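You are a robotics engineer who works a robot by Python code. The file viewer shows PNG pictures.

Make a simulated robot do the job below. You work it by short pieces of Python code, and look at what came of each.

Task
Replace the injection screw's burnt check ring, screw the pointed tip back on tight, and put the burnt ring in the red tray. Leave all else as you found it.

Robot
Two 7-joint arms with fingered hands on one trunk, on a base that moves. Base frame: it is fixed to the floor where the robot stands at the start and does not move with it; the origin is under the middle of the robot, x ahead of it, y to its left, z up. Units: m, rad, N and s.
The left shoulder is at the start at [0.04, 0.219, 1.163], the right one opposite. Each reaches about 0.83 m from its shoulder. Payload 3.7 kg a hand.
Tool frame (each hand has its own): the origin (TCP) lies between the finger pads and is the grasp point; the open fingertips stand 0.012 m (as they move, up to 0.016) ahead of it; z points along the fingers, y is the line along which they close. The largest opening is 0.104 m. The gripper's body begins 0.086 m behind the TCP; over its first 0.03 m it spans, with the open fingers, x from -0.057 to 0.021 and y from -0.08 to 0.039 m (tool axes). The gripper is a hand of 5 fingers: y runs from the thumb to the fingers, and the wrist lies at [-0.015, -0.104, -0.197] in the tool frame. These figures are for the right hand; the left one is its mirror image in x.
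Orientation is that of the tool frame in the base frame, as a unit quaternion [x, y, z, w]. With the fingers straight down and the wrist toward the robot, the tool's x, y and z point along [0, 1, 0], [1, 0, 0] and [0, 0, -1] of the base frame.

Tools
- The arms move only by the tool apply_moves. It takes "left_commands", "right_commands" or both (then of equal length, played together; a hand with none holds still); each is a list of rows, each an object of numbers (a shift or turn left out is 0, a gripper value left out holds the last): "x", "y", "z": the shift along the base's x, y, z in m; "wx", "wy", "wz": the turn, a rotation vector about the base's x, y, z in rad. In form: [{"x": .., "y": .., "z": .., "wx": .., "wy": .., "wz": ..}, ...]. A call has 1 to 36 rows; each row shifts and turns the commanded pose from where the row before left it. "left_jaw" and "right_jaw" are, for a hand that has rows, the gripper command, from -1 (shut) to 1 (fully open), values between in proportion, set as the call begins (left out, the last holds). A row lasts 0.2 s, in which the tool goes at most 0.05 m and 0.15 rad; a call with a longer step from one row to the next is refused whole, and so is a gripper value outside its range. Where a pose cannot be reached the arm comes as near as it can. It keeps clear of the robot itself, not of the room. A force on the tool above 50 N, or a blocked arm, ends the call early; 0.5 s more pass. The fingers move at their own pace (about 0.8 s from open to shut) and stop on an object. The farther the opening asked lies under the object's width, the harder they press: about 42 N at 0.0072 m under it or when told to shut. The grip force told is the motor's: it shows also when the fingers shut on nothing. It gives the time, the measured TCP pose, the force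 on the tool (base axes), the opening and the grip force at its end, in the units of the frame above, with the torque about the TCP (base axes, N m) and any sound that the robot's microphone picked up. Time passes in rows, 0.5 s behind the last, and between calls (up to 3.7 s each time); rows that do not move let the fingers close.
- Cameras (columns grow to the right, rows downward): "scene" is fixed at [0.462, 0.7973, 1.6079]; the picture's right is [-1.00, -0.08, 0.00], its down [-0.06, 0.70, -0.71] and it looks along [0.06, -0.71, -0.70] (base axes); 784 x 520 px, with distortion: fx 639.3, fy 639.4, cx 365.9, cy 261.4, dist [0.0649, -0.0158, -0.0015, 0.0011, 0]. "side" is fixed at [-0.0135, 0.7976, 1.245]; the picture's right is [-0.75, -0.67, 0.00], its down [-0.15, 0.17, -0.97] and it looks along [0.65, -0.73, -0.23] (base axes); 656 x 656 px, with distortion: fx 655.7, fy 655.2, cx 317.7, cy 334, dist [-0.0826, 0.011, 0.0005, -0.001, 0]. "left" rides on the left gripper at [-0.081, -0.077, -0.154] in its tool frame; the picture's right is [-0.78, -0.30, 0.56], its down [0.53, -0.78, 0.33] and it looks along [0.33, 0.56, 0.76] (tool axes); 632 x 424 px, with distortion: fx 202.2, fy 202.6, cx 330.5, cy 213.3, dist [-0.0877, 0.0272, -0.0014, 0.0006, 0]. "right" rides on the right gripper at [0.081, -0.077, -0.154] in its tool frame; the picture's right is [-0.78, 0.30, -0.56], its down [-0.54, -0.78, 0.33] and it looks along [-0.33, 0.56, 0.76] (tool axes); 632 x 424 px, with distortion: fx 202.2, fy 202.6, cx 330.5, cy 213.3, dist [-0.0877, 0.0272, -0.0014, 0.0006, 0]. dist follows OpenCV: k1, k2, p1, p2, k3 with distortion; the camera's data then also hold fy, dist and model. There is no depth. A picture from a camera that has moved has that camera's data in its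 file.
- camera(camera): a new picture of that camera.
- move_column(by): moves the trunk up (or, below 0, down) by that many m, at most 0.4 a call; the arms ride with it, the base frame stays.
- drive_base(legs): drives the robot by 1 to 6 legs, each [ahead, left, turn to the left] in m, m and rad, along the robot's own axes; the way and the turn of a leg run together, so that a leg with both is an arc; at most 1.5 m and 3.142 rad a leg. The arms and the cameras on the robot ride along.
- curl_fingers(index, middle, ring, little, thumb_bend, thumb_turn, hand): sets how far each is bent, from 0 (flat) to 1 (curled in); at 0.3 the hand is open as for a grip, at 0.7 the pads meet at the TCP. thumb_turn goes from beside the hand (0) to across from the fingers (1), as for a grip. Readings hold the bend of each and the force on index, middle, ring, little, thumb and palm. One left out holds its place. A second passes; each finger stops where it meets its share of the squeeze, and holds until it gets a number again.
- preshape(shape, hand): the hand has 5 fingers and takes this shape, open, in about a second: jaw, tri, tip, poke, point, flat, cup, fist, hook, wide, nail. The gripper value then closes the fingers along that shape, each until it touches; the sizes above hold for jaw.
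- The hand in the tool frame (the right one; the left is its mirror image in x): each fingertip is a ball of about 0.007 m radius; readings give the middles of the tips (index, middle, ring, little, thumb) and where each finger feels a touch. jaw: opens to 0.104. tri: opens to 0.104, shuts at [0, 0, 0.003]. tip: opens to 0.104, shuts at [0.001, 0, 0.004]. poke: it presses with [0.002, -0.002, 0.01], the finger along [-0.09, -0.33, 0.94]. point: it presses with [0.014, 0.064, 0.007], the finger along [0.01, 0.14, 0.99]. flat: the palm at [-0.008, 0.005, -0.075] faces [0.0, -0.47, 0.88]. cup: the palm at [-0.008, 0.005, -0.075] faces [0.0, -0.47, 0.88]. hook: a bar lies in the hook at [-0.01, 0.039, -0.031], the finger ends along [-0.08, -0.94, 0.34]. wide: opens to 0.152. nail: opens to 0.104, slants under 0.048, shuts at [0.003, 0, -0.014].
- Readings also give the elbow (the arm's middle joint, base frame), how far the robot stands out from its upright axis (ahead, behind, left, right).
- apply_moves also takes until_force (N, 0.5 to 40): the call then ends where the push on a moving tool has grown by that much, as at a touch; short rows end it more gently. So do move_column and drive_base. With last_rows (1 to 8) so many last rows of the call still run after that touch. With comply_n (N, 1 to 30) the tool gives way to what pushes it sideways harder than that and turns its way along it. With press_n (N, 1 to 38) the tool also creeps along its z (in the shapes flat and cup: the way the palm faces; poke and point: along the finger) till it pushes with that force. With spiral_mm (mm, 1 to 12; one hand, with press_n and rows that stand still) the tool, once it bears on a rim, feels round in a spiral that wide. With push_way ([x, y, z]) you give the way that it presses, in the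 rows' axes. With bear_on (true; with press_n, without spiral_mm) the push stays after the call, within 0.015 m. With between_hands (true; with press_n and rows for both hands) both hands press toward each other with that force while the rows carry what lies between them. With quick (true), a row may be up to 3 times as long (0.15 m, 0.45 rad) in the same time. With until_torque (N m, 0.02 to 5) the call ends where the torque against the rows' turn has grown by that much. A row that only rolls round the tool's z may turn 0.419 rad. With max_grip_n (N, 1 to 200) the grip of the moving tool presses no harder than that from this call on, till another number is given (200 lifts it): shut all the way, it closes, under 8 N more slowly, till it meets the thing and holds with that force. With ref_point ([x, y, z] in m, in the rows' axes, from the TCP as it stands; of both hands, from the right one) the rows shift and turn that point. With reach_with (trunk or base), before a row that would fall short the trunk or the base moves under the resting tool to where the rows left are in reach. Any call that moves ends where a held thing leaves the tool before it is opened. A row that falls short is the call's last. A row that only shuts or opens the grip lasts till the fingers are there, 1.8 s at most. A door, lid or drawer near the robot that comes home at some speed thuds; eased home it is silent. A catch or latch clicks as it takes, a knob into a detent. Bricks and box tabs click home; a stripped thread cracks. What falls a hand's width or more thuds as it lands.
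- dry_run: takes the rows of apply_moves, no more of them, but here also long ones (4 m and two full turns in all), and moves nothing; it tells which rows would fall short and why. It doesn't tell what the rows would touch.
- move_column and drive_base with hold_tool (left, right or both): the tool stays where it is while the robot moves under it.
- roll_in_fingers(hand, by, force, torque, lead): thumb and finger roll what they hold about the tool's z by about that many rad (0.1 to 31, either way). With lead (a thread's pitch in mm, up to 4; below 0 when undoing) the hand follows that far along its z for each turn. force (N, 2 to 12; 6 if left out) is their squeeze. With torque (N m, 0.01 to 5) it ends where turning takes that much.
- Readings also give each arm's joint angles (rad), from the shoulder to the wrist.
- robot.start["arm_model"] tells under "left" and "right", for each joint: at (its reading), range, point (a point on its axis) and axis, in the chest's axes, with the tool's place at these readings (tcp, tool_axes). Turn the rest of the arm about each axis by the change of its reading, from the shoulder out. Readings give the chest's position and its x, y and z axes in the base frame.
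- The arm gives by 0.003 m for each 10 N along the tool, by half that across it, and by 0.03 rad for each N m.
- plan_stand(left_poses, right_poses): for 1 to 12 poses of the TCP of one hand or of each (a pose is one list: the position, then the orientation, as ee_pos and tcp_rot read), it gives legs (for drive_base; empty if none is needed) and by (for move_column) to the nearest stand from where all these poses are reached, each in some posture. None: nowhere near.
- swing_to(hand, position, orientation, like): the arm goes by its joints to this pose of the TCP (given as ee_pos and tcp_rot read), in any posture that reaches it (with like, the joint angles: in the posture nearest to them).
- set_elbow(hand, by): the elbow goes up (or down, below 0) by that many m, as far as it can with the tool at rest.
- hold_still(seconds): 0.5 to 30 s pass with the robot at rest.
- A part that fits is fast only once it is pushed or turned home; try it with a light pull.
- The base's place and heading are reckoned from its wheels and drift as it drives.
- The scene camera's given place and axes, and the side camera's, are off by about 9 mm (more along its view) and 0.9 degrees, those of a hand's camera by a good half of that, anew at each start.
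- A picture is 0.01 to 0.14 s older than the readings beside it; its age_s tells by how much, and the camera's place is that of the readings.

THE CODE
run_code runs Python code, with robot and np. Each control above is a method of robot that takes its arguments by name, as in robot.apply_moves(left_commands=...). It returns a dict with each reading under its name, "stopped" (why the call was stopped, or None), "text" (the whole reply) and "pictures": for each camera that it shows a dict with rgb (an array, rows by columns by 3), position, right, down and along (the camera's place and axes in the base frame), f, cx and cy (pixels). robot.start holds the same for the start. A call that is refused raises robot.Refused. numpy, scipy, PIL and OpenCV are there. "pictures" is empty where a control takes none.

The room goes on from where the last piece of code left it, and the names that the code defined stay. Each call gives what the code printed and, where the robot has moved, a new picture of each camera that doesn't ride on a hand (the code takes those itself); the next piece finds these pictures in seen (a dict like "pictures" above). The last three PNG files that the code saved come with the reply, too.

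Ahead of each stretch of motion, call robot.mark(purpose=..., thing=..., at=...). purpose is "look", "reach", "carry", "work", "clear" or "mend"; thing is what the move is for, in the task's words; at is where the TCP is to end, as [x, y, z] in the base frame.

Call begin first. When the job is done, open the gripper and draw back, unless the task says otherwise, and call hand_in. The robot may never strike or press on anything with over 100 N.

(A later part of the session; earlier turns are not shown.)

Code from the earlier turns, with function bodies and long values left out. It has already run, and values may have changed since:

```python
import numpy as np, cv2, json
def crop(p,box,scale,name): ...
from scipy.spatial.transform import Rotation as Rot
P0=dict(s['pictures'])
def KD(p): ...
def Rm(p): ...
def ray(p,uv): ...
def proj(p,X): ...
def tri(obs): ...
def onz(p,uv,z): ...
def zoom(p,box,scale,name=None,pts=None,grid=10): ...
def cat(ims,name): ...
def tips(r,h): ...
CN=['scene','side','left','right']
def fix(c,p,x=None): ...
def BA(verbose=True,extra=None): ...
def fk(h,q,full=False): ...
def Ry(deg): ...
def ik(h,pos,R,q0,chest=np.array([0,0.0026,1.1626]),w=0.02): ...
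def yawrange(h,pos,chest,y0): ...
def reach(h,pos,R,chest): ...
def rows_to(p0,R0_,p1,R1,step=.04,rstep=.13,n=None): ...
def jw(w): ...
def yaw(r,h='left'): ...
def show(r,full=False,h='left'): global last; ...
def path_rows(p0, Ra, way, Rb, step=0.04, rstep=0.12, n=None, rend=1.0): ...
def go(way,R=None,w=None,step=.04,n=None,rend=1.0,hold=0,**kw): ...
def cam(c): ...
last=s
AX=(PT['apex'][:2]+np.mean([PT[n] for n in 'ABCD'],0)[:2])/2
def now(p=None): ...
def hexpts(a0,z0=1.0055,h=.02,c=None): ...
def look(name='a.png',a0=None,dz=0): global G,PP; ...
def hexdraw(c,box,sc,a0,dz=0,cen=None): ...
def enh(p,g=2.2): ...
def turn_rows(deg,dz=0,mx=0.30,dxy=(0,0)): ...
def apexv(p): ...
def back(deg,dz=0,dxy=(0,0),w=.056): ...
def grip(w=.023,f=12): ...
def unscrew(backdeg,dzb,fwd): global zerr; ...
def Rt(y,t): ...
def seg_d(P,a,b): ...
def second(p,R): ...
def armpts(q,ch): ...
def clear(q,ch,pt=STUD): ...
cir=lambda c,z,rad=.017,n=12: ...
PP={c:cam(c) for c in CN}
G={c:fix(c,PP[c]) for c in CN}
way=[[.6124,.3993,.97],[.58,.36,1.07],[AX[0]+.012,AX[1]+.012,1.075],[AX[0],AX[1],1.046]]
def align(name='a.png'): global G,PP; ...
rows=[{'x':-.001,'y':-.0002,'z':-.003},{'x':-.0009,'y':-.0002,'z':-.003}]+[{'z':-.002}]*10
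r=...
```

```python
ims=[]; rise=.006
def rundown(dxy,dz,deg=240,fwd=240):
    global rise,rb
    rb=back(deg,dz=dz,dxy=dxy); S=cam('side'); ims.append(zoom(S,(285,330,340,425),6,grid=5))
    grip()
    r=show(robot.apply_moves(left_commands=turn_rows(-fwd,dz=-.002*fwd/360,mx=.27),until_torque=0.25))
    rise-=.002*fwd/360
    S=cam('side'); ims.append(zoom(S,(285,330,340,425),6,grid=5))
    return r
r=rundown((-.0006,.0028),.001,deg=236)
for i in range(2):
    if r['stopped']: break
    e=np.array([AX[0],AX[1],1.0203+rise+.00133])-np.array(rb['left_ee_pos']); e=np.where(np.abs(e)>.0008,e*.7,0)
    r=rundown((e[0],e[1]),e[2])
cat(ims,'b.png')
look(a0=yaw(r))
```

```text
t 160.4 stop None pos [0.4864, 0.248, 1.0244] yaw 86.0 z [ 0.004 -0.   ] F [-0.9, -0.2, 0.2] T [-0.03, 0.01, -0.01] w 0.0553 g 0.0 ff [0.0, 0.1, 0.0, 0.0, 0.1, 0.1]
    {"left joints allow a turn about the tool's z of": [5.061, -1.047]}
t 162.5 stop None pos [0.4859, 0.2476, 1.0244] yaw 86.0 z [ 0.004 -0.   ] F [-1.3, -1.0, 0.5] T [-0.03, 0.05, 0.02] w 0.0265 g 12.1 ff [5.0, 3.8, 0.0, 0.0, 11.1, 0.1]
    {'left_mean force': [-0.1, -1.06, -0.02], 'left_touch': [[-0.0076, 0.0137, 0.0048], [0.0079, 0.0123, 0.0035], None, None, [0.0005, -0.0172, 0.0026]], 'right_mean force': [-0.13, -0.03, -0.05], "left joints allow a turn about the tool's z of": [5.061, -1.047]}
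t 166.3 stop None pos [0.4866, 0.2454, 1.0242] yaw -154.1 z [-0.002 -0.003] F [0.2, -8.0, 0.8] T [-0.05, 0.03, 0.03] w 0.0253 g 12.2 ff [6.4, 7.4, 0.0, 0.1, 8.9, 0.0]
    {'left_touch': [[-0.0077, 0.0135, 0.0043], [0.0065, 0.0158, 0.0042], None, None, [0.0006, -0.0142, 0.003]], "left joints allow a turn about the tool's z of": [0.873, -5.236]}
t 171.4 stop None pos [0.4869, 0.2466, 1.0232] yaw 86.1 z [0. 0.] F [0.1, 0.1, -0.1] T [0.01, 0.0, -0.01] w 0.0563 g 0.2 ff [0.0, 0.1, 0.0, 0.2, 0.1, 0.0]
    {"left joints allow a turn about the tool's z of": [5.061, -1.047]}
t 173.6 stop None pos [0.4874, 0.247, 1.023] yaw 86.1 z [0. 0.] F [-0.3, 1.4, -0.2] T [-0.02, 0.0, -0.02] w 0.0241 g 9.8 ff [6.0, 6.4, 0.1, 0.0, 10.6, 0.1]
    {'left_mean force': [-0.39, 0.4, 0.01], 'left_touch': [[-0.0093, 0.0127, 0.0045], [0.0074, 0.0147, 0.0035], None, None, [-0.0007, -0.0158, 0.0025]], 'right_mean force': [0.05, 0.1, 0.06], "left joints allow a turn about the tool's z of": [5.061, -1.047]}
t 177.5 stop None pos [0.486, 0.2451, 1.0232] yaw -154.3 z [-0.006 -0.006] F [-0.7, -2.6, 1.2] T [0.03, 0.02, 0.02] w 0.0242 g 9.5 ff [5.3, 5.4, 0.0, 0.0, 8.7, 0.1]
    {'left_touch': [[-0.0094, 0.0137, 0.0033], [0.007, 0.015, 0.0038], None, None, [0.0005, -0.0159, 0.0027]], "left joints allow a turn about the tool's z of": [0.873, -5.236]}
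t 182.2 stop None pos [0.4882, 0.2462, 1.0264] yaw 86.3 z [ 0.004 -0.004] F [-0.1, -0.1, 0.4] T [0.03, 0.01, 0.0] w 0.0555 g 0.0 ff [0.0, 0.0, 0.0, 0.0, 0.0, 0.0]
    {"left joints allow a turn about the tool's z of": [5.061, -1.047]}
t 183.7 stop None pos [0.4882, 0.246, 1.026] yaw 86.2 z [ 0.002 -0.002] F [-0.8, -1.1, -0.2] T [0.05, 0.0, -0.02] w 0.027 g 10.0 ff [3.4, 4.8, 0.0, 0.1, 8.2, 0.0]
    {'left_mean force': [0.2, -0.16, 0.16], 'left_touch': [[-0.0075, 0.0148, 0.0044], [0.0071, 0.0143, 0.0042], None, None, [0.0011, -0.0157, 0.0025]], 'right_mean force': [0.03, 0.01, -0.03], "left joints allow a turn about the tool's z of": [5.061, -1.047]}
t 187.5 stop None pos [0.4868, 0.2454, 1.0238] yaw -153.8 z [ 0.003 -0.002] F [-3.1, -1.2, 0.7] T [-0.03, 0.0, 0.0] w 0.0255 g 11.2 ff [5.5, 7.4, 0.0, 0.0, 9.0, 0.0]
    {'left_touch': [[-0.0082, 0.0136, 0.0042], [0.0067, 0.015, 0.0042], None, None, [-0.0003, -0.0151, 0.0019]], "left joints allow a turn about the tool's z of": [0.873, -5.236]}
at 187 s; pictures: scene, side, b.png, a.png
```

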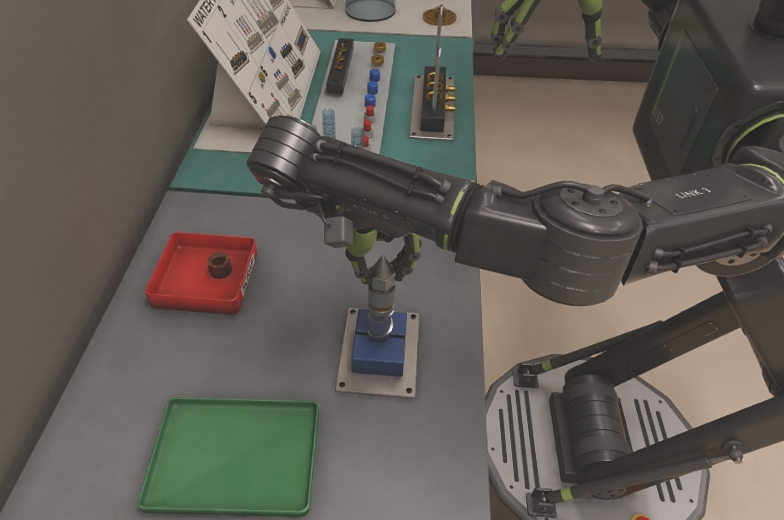

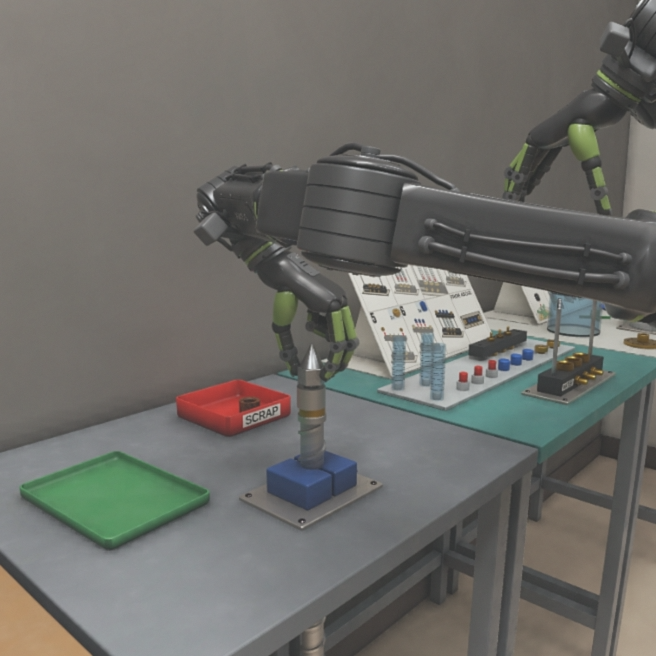

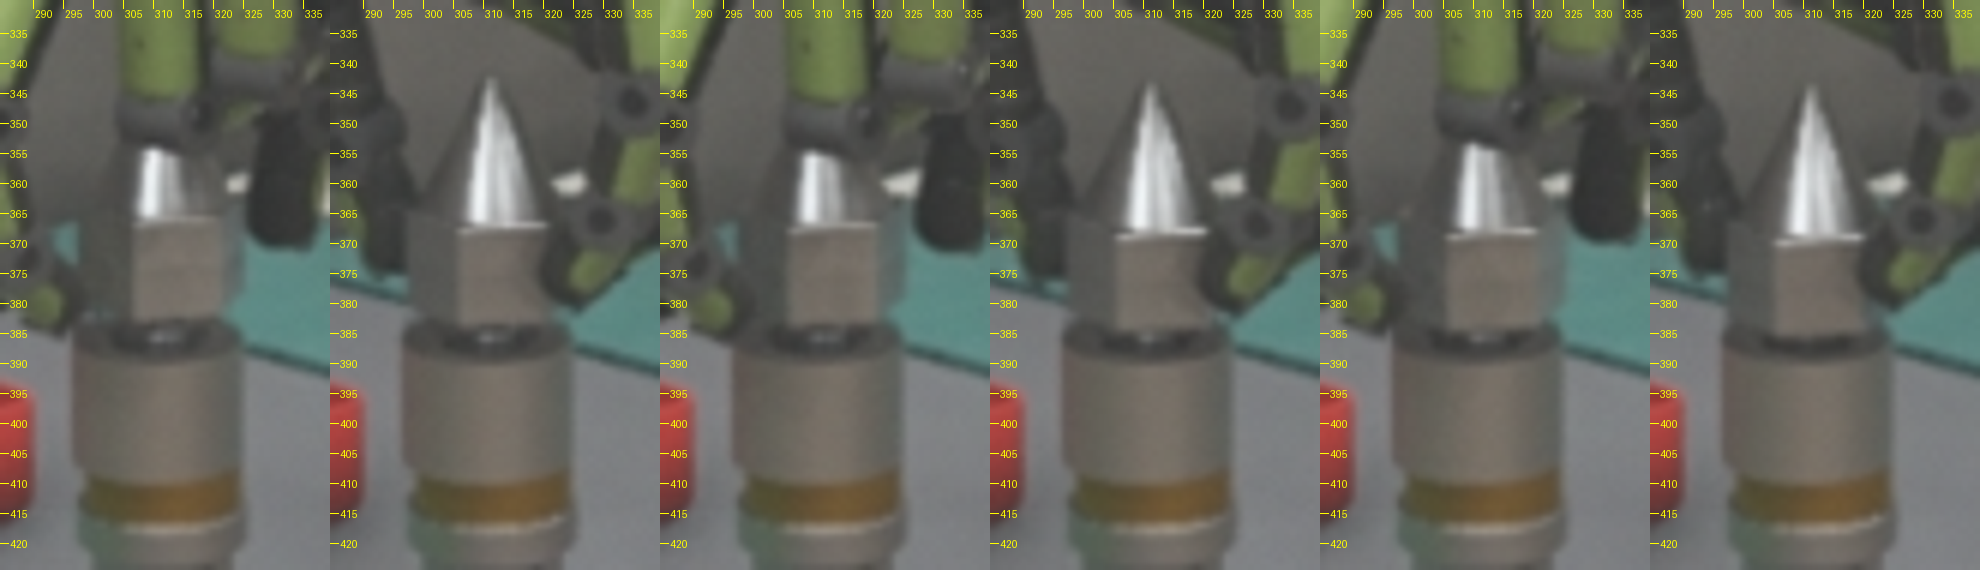

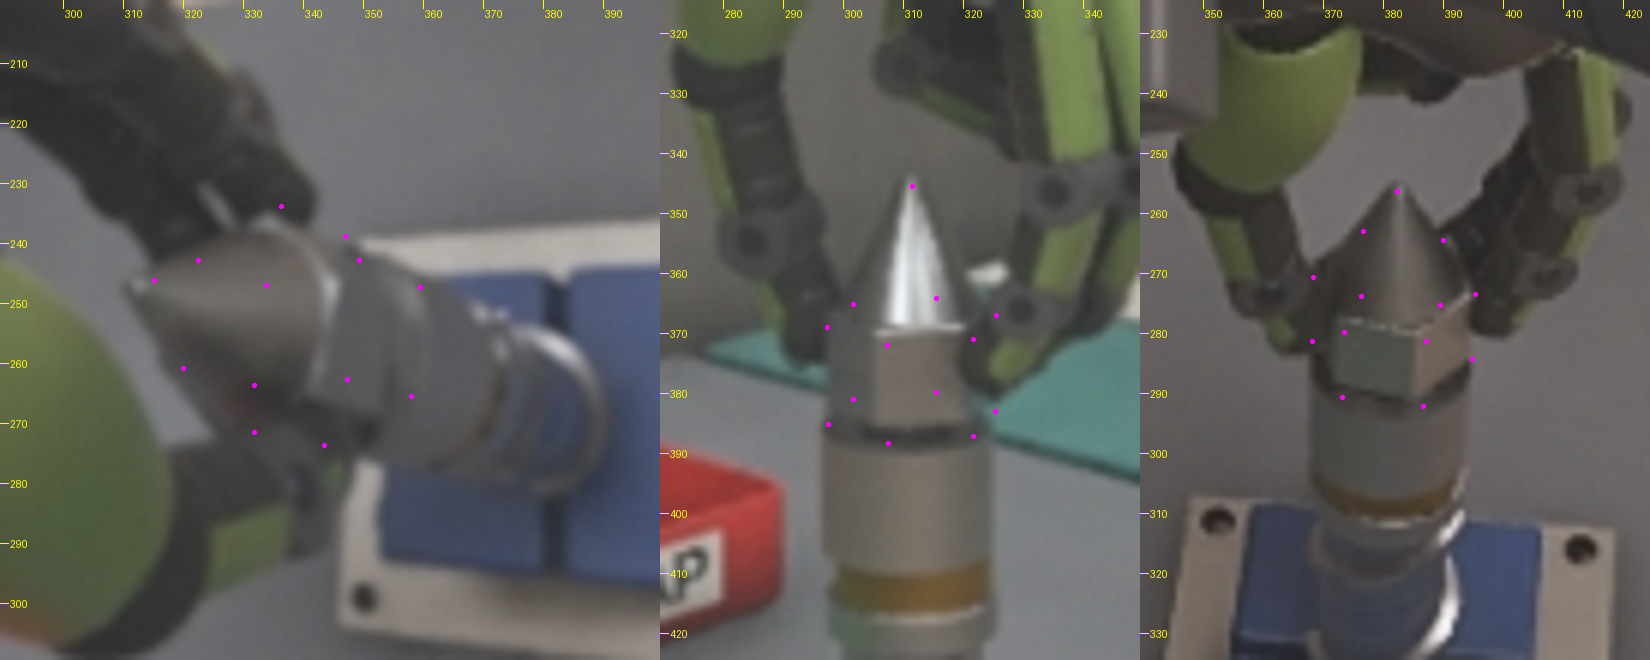

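```python
ims=[]
r=rundown((-.0012,.0003),-.002,deg=234)
ims.append(zoom(P0['side'],(285,330,340,425),6,grid=5))
cat(ims,'b.png')
look(a0=yaw(r))
```

```text
t 192.2 stop None pos [0.4858, 0.2465, 1.0224] yaw 80.0 z [ 0.002 -0.002] F [-0.6, -0.1, -0.6] T [0.0, 0.01, -0.01] w 0.0554 g 0.1 ff [0.1, 0.1, 0.0, 0.0, 0.0, 0.0]
    {"left joints allow a turn about the tool's z of": [4.887, -1.047]}
t 193.3 stop None pos [0.4861, 0.2467, 1.0221] yaw 79.9 z [-0.    -0.004] F [-0.8, 0.3, 0.6] T [0.01, 0.01, 0.01] w 0.028 g 12.0 ff [3.6, 3.3, 0.0, 0.1, 6.9, 0.1]
    {'left_mean force': [-0.1, 0.15, 0.21], 'left_touch': [[-0.0091, 0.0131, 0.0034], [0.0067, 0.0155, 0.0029], None, None, [-0.0003, -0.0159, 0.0023]], 'right_mean force': [0.0, -0.08, -0.17], "left joints allow a turn about the tool's z of": [4.887, -1.047]}
t 197.2 stop None pos [0.4872, 0.2447, 1.022] yaw -160.1 z [-0.002 -0.006] F [-0.8, -2.8, 0.8] T [-0.01, -0.03, 0.01] w 0.0247 g 11.1 ff [5.5, 5.8, 0.0, 0.0, 10.4, 0.1]
    {'left_touch': [[-0.0094, 0.0139, 0.0036], [0.0079, 0.014, 0.0036], None, None, [0.0003, -0.0153, 0.0031]], "left joints allow a turn about the tool's z of": [0.698, -5.236]}
at 197 s; pictures: scene, side, b.png, a.png
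```

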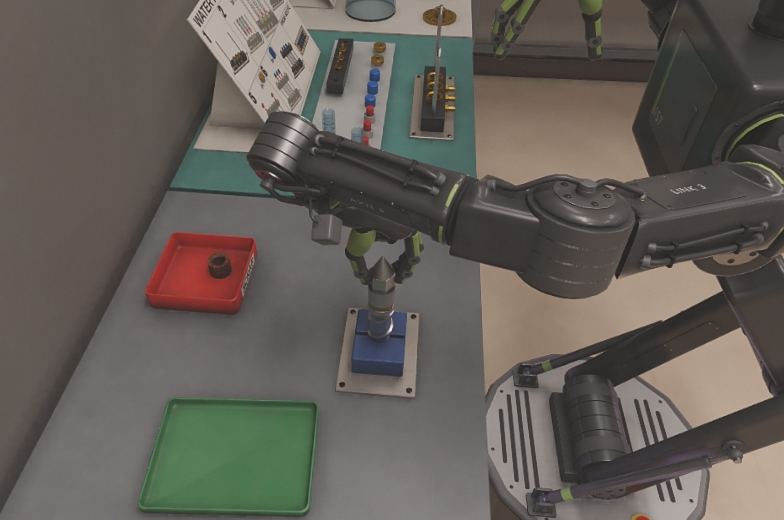

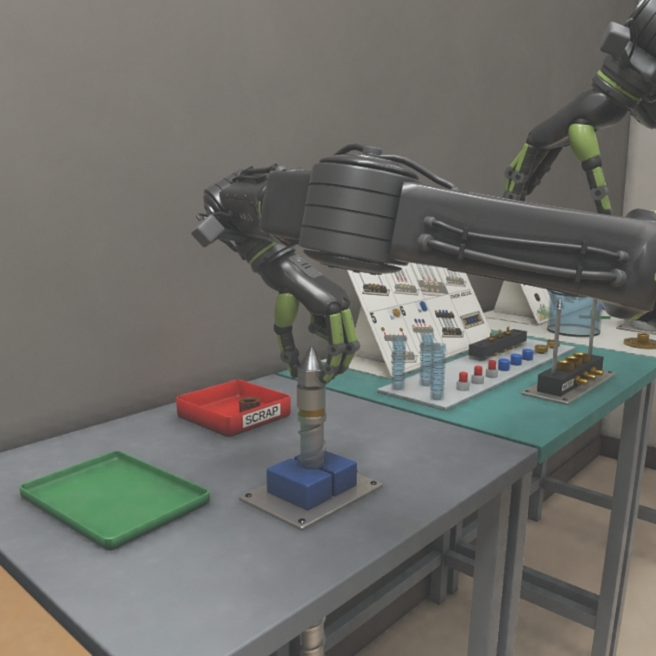

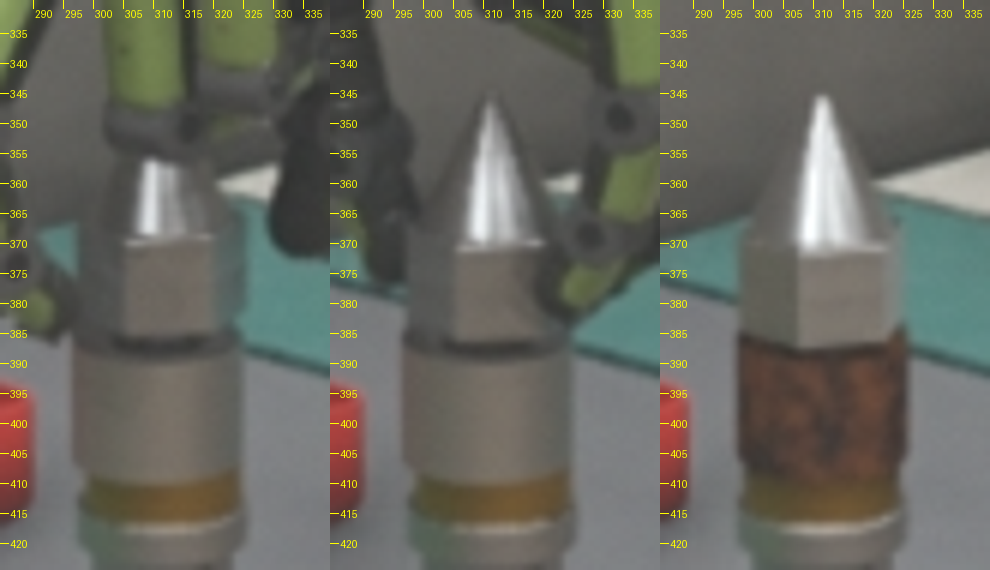

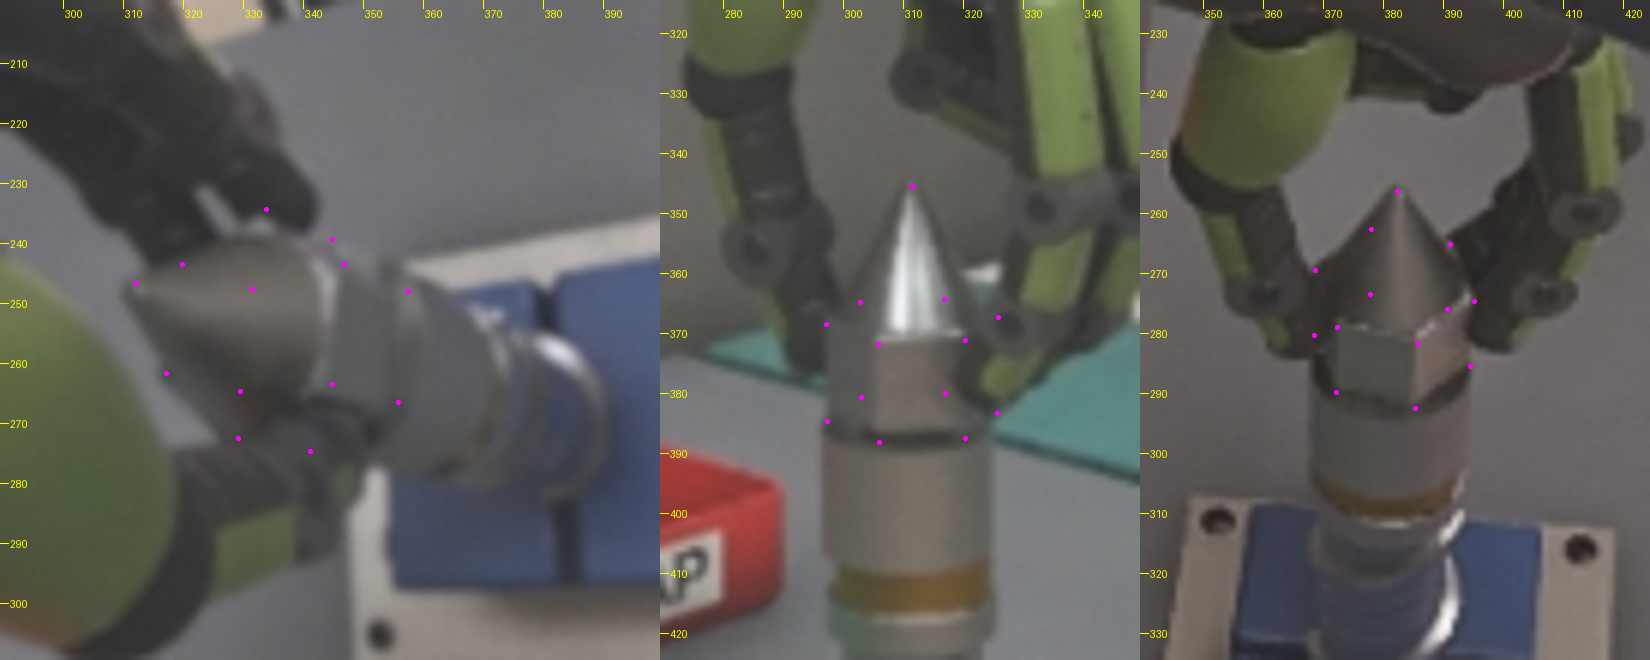

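```python
rb=back(238,dz=-.0007)
r=grip(.019,26); print(r['left_fingertips'])
rows=turn_rows(-120,dz=-.0007,mx=.25)[:-1]; done=-np.degrees(sum(x['wz'] for x in rows))
n=int((245-done)/7); rows+=[{'wz':-np.radians(7),'z':-.00003}]*n
r=show(robot.apply_moves(left_commands=rows,until_torque=0.3))
print(r['left_fingertips'],r['left_joint angles'])
look(a0=yaw(r))
```

```text
t 202.3 stop None pos [0.4852, 0.2465, 1.0201] yaw 78.2 z [0.002 0.002] F [0.0, -0.4, 0.0] T [0.02, 0.0, -0.02] w 0.0562 g 0.1 ff [0.0, 0.0, 0.0, 0.0, 0.1, 0.0]
    {"left joints allow a turn about the tool's z of": [4.887, -1.047]}
t 204.6 stop None pos [0.4863, 0.2471, 1.0203] yaw 78.2 z [0.    0.002] F [0.3, -0.8, -0.6] T [0.03, -0.04, 0.0] w 0.0232 g 18.0 ff [6.3, 5.3, 0.1, 0.0, 13.0, 0.1]
    {'left_mean force': [-0.27, -0.39, -0.02], 'left_touch': [[-0.0087, 0.0141, 0.0037], [0.0072, 0.0141, 0.0036], None, None, [0.0002, -0.0155, 0.0028]], 'right_mean force': [0.17, -0.09, 0.15], "left joints allow a turn about the tool's z of": [4.887, -1.047]}
[[-0.0091, 0.0181, 0.0038], [0.009, 0.0182, 0.0038], [0.0252, -0.0048, -0.0647], [0.037, -0.0058, -0.0692], [-0.0002, -0.0212, 0.0032]]
t 210.9 stop stopped in row 27 (left hand): the torque grew by the amount asked; the commanded pose is now the measured one pos [0.4892, 0.242, 1.0198] yaw -152.8 z [ 0.01 -0.03] F [0.9, -1.9, 0.4] T [-0.03, 0.02, 0.24] w 0.022 g 20.4 ff [12.0, 12.8, 0.0, 0.0, 18.8, 0.1]
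    {'left_touch': [[-0.008, 0.0146, 0.0043], [0.005, 0.0138, 0.0061], None, None, [-0.0011, -0.0146, 0.003]], "left joints allow a turn about the tool's z of": [0.873, -5.236], 'stopped in row 27 (left hand)': 'the torque grew by the amount asked; the commanded pose is now the measured one'}
[[-0.0079, 0.0187, 0.0042], [0.0094, 0.0169, 0.0043], [0.0252, -0.0036, -0.0665], [0.0377, -0.0058, -0.0715], [-0.0025, -0.0203, 0.0033]] [1.768, 0.599, -1.784, 1.033, 2.307, -1.937, -2.157]
at 211 s; pictures: scene, side, a.png
```

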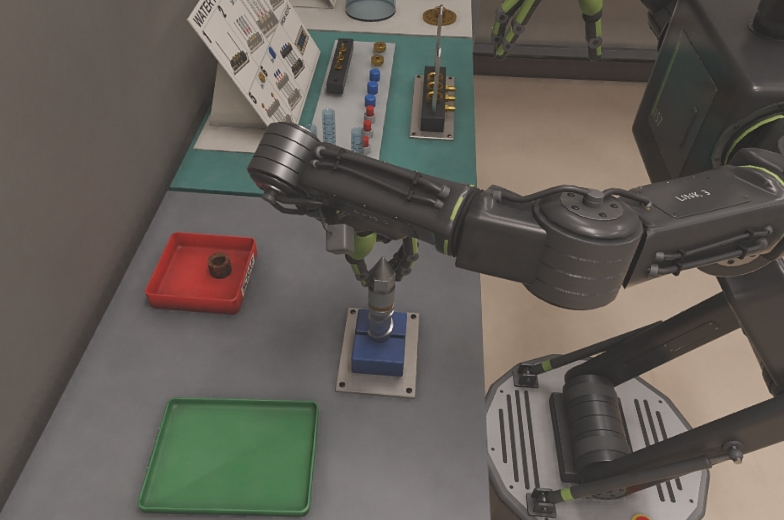

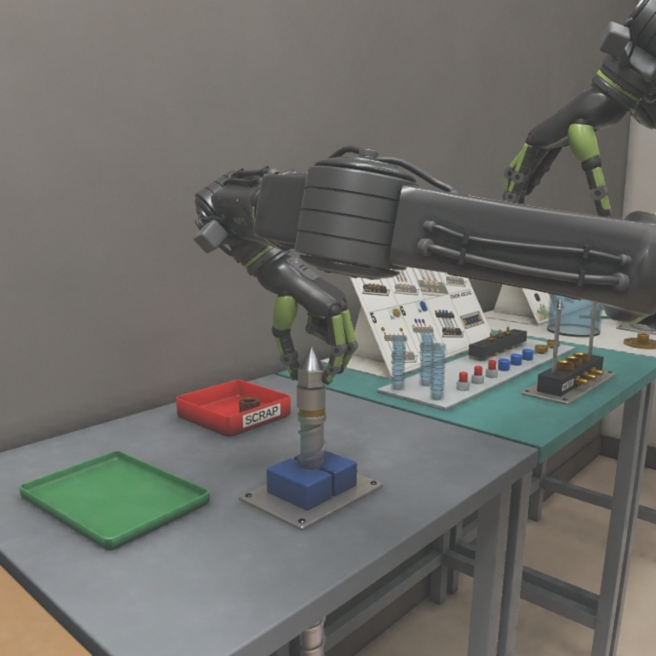

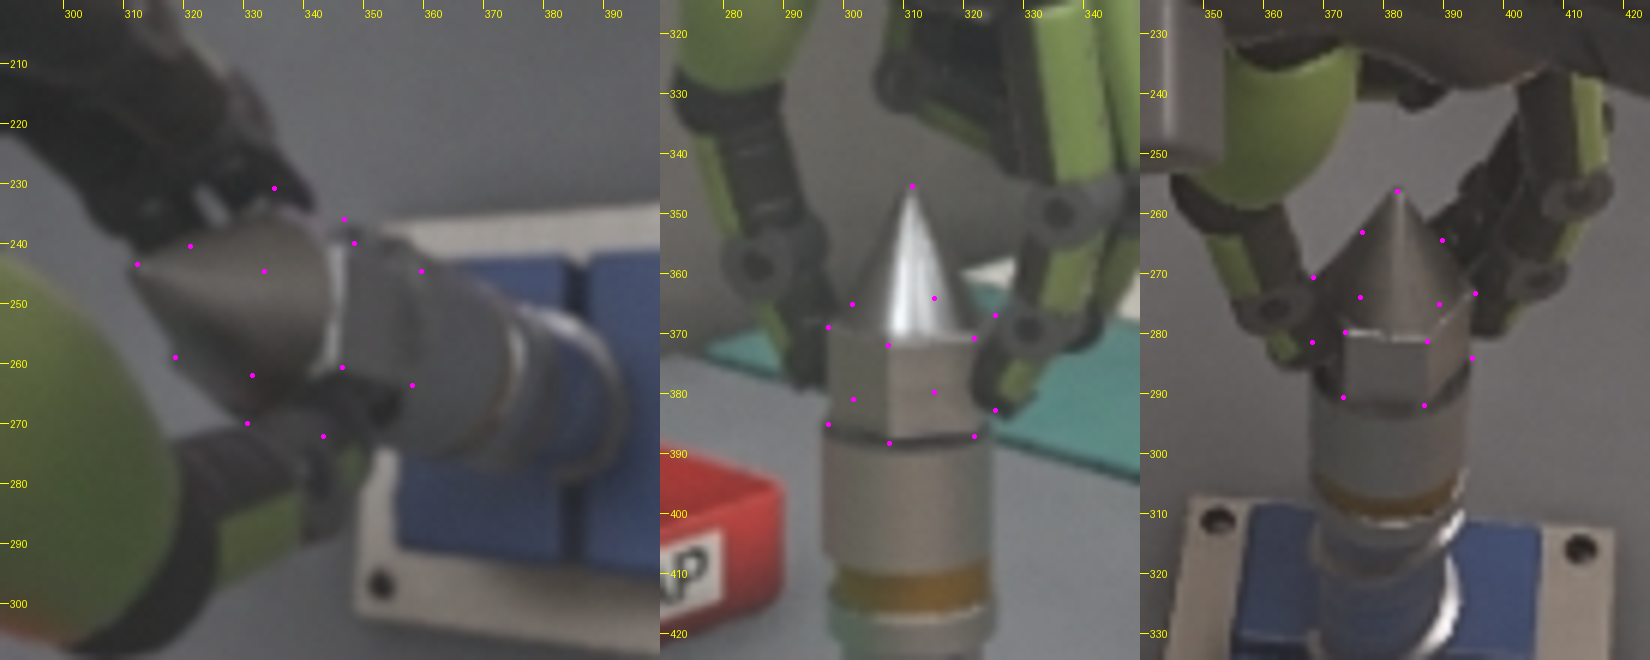

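```python
r=grip(.013,45); print(r['left_fingertips'])
rows=[{'wz':-np.radians(2.5),'wx':.005,'wy':.0017,'x':-.0003,'y':.0005}]*6+[{'wz':-np.radians(2.5)}]*5
r=show(robot.apply_moves(left_commands=rows,until_torque=0.45))
print(r['left_fingertips'],r['left_joint angles']); print([l for l in r['text'].split('\n') if 'sound' in l or 'hear' in l])
look(a0=29)
```

```text
t 211.6 stop None pos [0.4888, 0.2418, 1.02] yaw -152.7 z [ 0.005 -0.031] F [0.8, -3.7, 0.0] T [-0.13, 0.08, 0.28] w 0.018 g 37.2 ff [21.4, 23.3, 0.0, 0.0, 38.2, 0.1]
    {'left_mean force': [1.33, -3.47, 0.08], 'left_touch': [[-0.0095, 0.0147, 0.004], [0.004, 0.0144, 0.0097], None, None, [0.0001, -0.0158, 0.0033]], 'right_mean force': [0.12, -0.48, -0.02], "left joints allow a turn about the tool's z of": [0.873, -5.236]}
[[-0.009, 0.0183, 0.0043], [0.0087, 0.0173, 0.0043], [0.0249, -0.0041, -0.0643], [0.0364, -0.0058, -0.07], [0.0002, -0.0193, 0.0026]]
t 214.6 stop stopped in row 8 (left hand): the torque grew by the amount asked; the commanded pose is now the measured one pos [0.4905, 0.2393, 1.0201] yaw -168.2 z [ 0.006 -0.012] F [3.6, -6.2, -0.4] T [-0.08, 0.02, 0.62] w 0.018 g 28.2 ff [20.1, 21.5, 0.0, 0.0, 29.5, 0.0]
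    {'left_touch': [[-0.0076, 0.0174, 0.0042], [0.0057, 0.009, 0.0068], None, None, [-0.0031, -0.0148, 0.0026]], "left joints allow a turn about the tool's z of": [0.524, -5.411], 'stopped in row 8 (left hand)': 'the torque grew by the amount asked; the commanded pose is now the measured one'}
[[-0.0061, 0.02, 0.0042], [0.0101, 0.0113, 0.0033], [0.0252, -0.0046, -0.066], [0.0363, -0.0062, -0.0716], [-0.0035, -0.0196, 0.0031]] [1.852, 0.497, -1.974, 1.004, 2.334, -1.984, -2.431]
[]
at 215 s; pictures: scene, side, a.png
```

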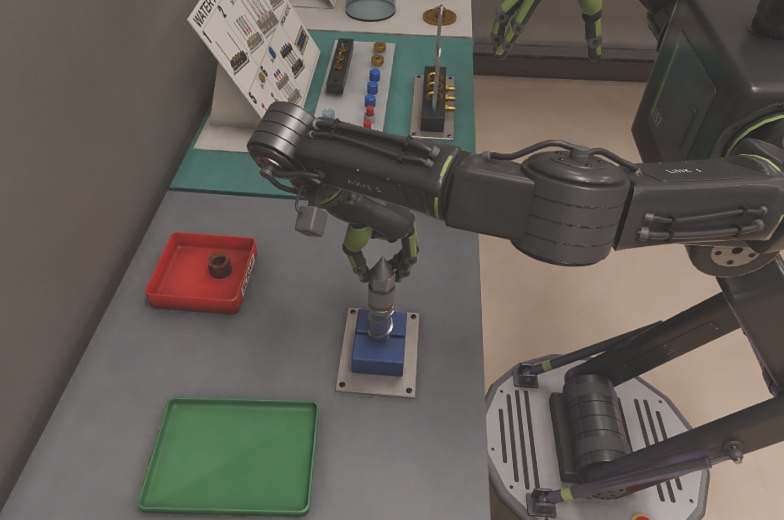

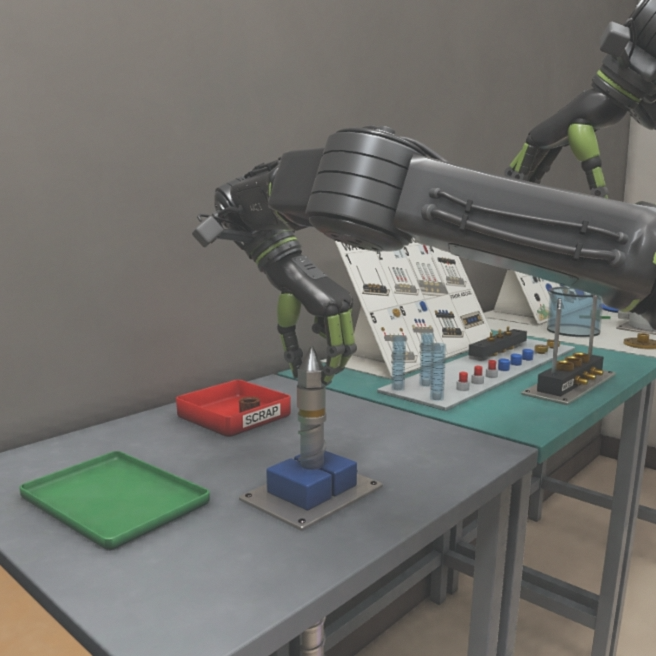

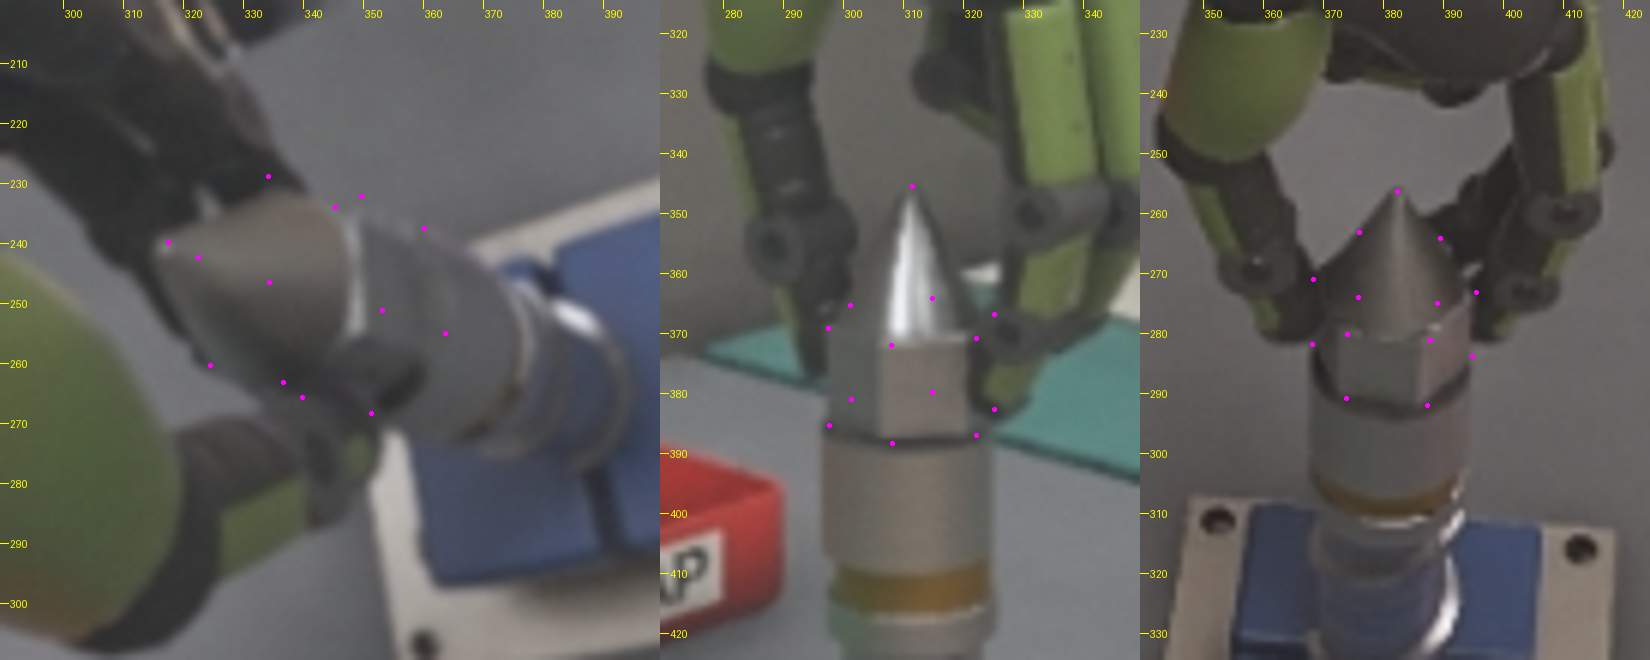

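```python
robot.mark(purpose='clear',thing='pointed tip',at=[.38,.38,1.15])
r=show(robot.apply_moves(left_commands=[{},{'x':-.001,'y':.002},{'x':-.002,'y':.003,'z':.004},{'z':.015},{'z':.025},{'z':.025}],left_jaw=jw(.07)))
p0=np.array(last['left_ee_pos']);Ra=Rot.from_quat(last['left_tcp_rot'])
rows=path_rows(p0,Ra,[[.47,.27,1.13],[.38,.38,1.15]],Ry(-60),rstep=.14)
tx=robot.dry_run(left_commands=rows)['text'].split('\n')[0]; print(len(rows),tx)
if tx.startswith('every'):
    r=show(robot.apply_moves(left_commands=rows,left_jaw=1))
PP={c:cam(c) for c in CN}
cat([zoom(PP['side'],(280,335,345,440),7,grid=5),zoom(P0['side'],(280,335,345,440),7,grid=5),zoom(PP['scene'],(350,245,415,350),7),zoom(P0['scene'],(350,245,415,350),7)],'a.png')
cat([zoom(PP['scene'],(130,220,330,520),3),zoom(P0['scene'],(130,220,330,520),3)],'b.png')
zoom(PP['right'],(100,30,340,220),5,'c.png')
```

```text
t 218.5 stop None pos [0.4831, 0.2469, 1.0871] yaw -169.1 z [ 0.001 -0.006] F [1.1, -0.3, 0.1] T [0.0, 0.0, 0.02] w 0.0695 g 0.0 ff [0.1, 0.0, 0.1, 0.0, 0.0, 0.0]
    {"left joints allow a turn about the tool's z of": [0.349, -5.585]}
21 every row is in reach
t 223.0 stop None pos [0.3813, 0.3802, 1.1506] yaw -60.2 z [-0.004 -0.001] F [0.6, -0.1, -0.5] T [0.02, 0.02, 0.0] w 0.1038 g 0.0 ff [0.0, 0.1, 0.0, 0.0, 0.0, 0.1]
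    {"left joints allow a turn about the tool's z of": [1.396, -3.142]}
at 223 s; pictures: scene, side, a.png, b.png, c.png
```

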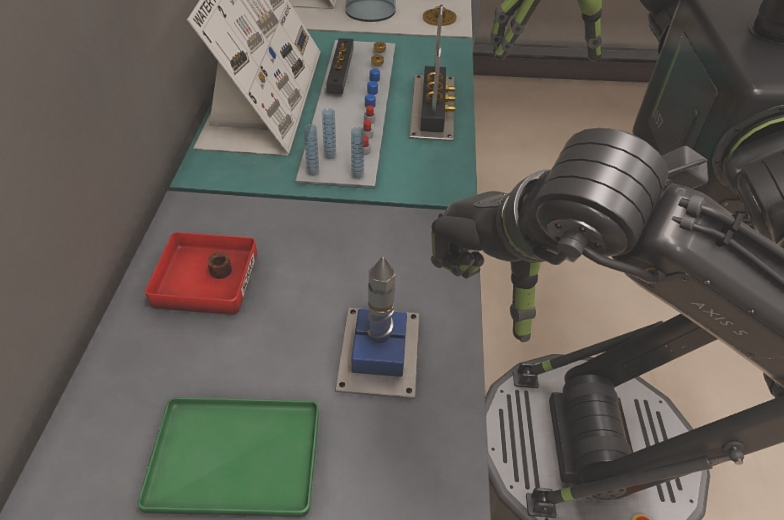

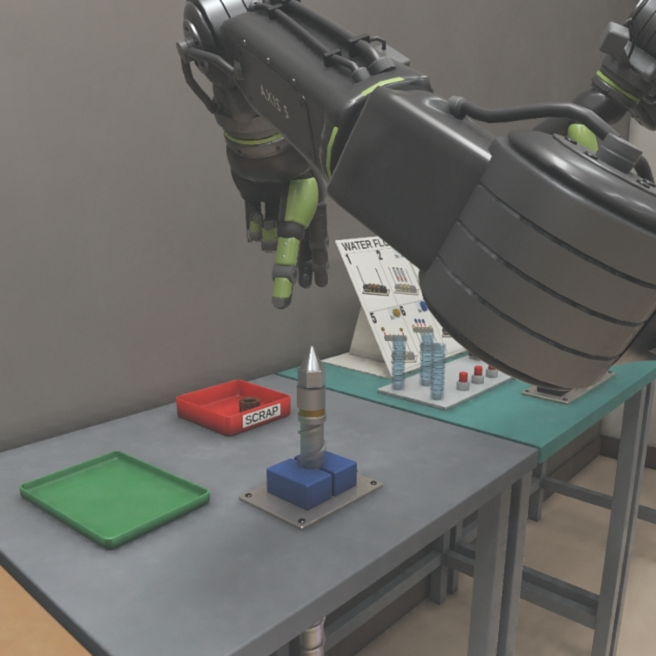

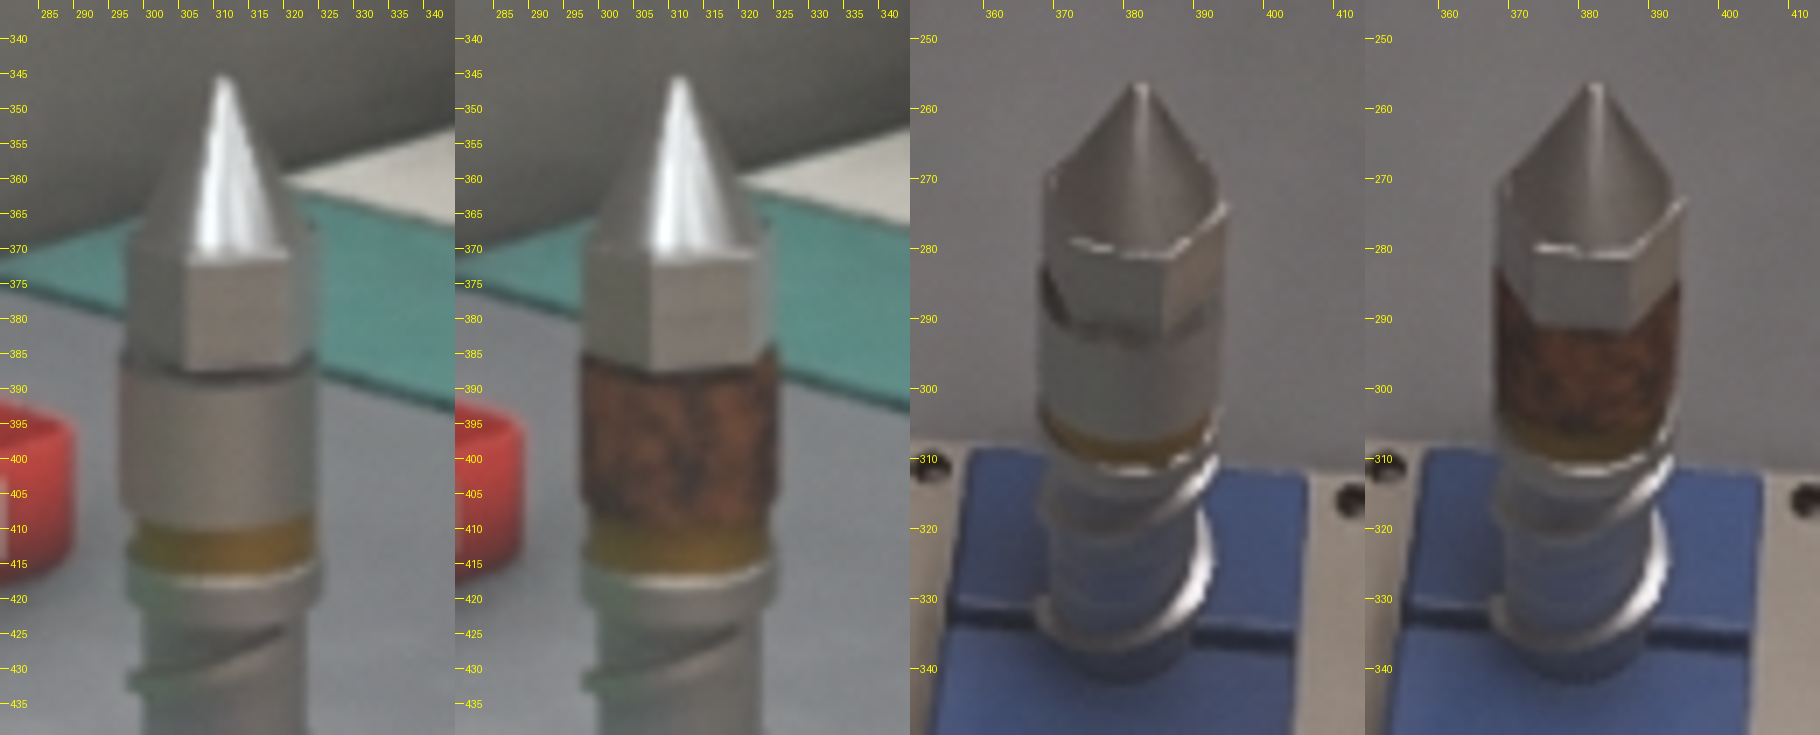

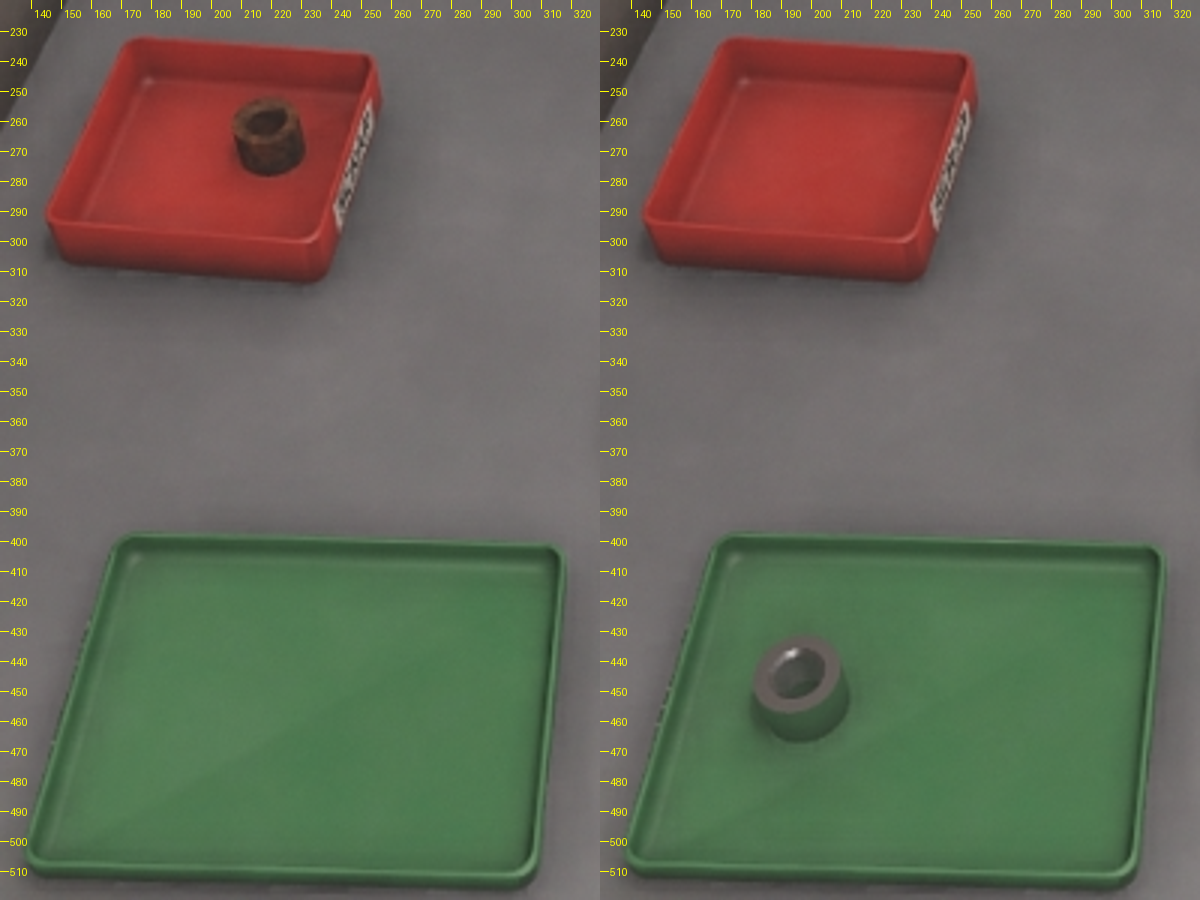

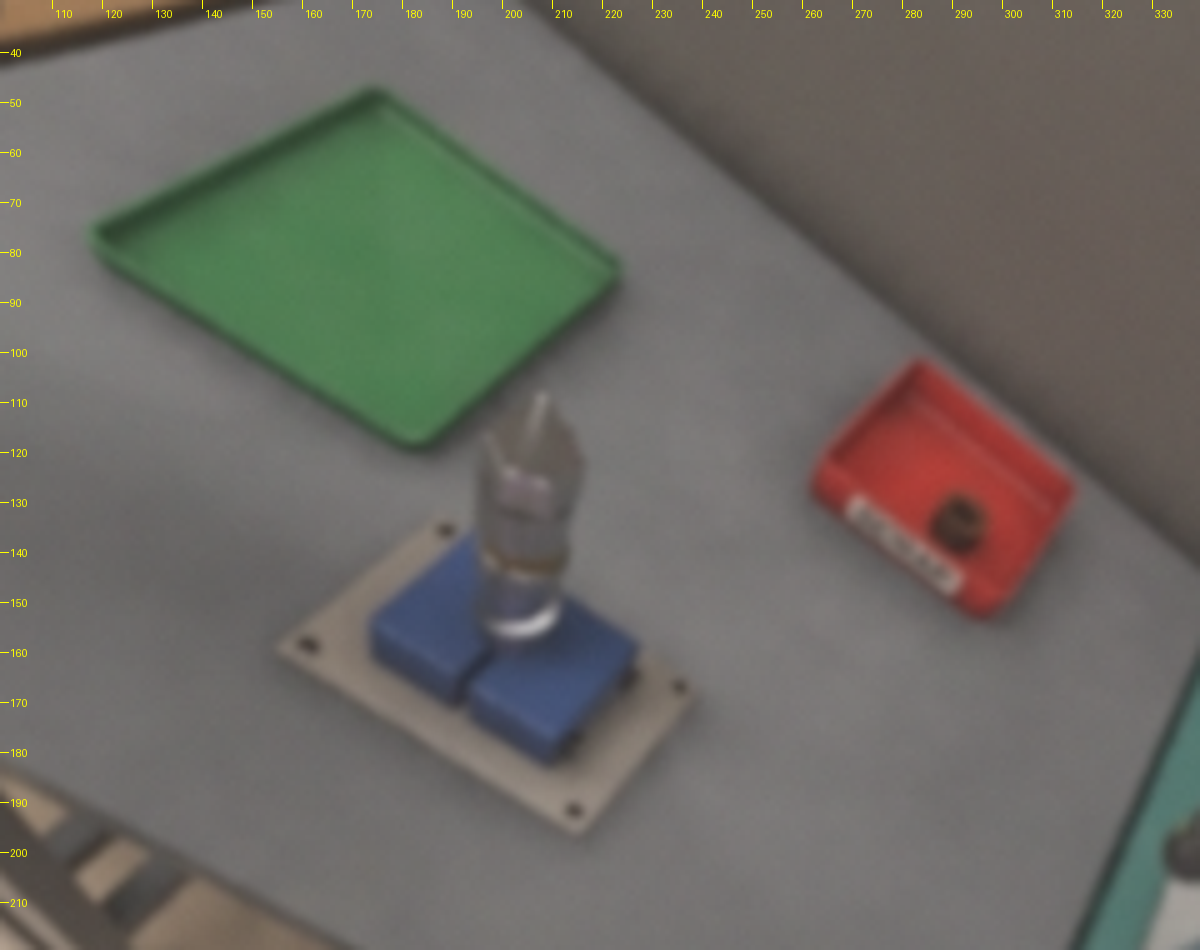

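Request:
hand_in()

```text
Handed in.
```

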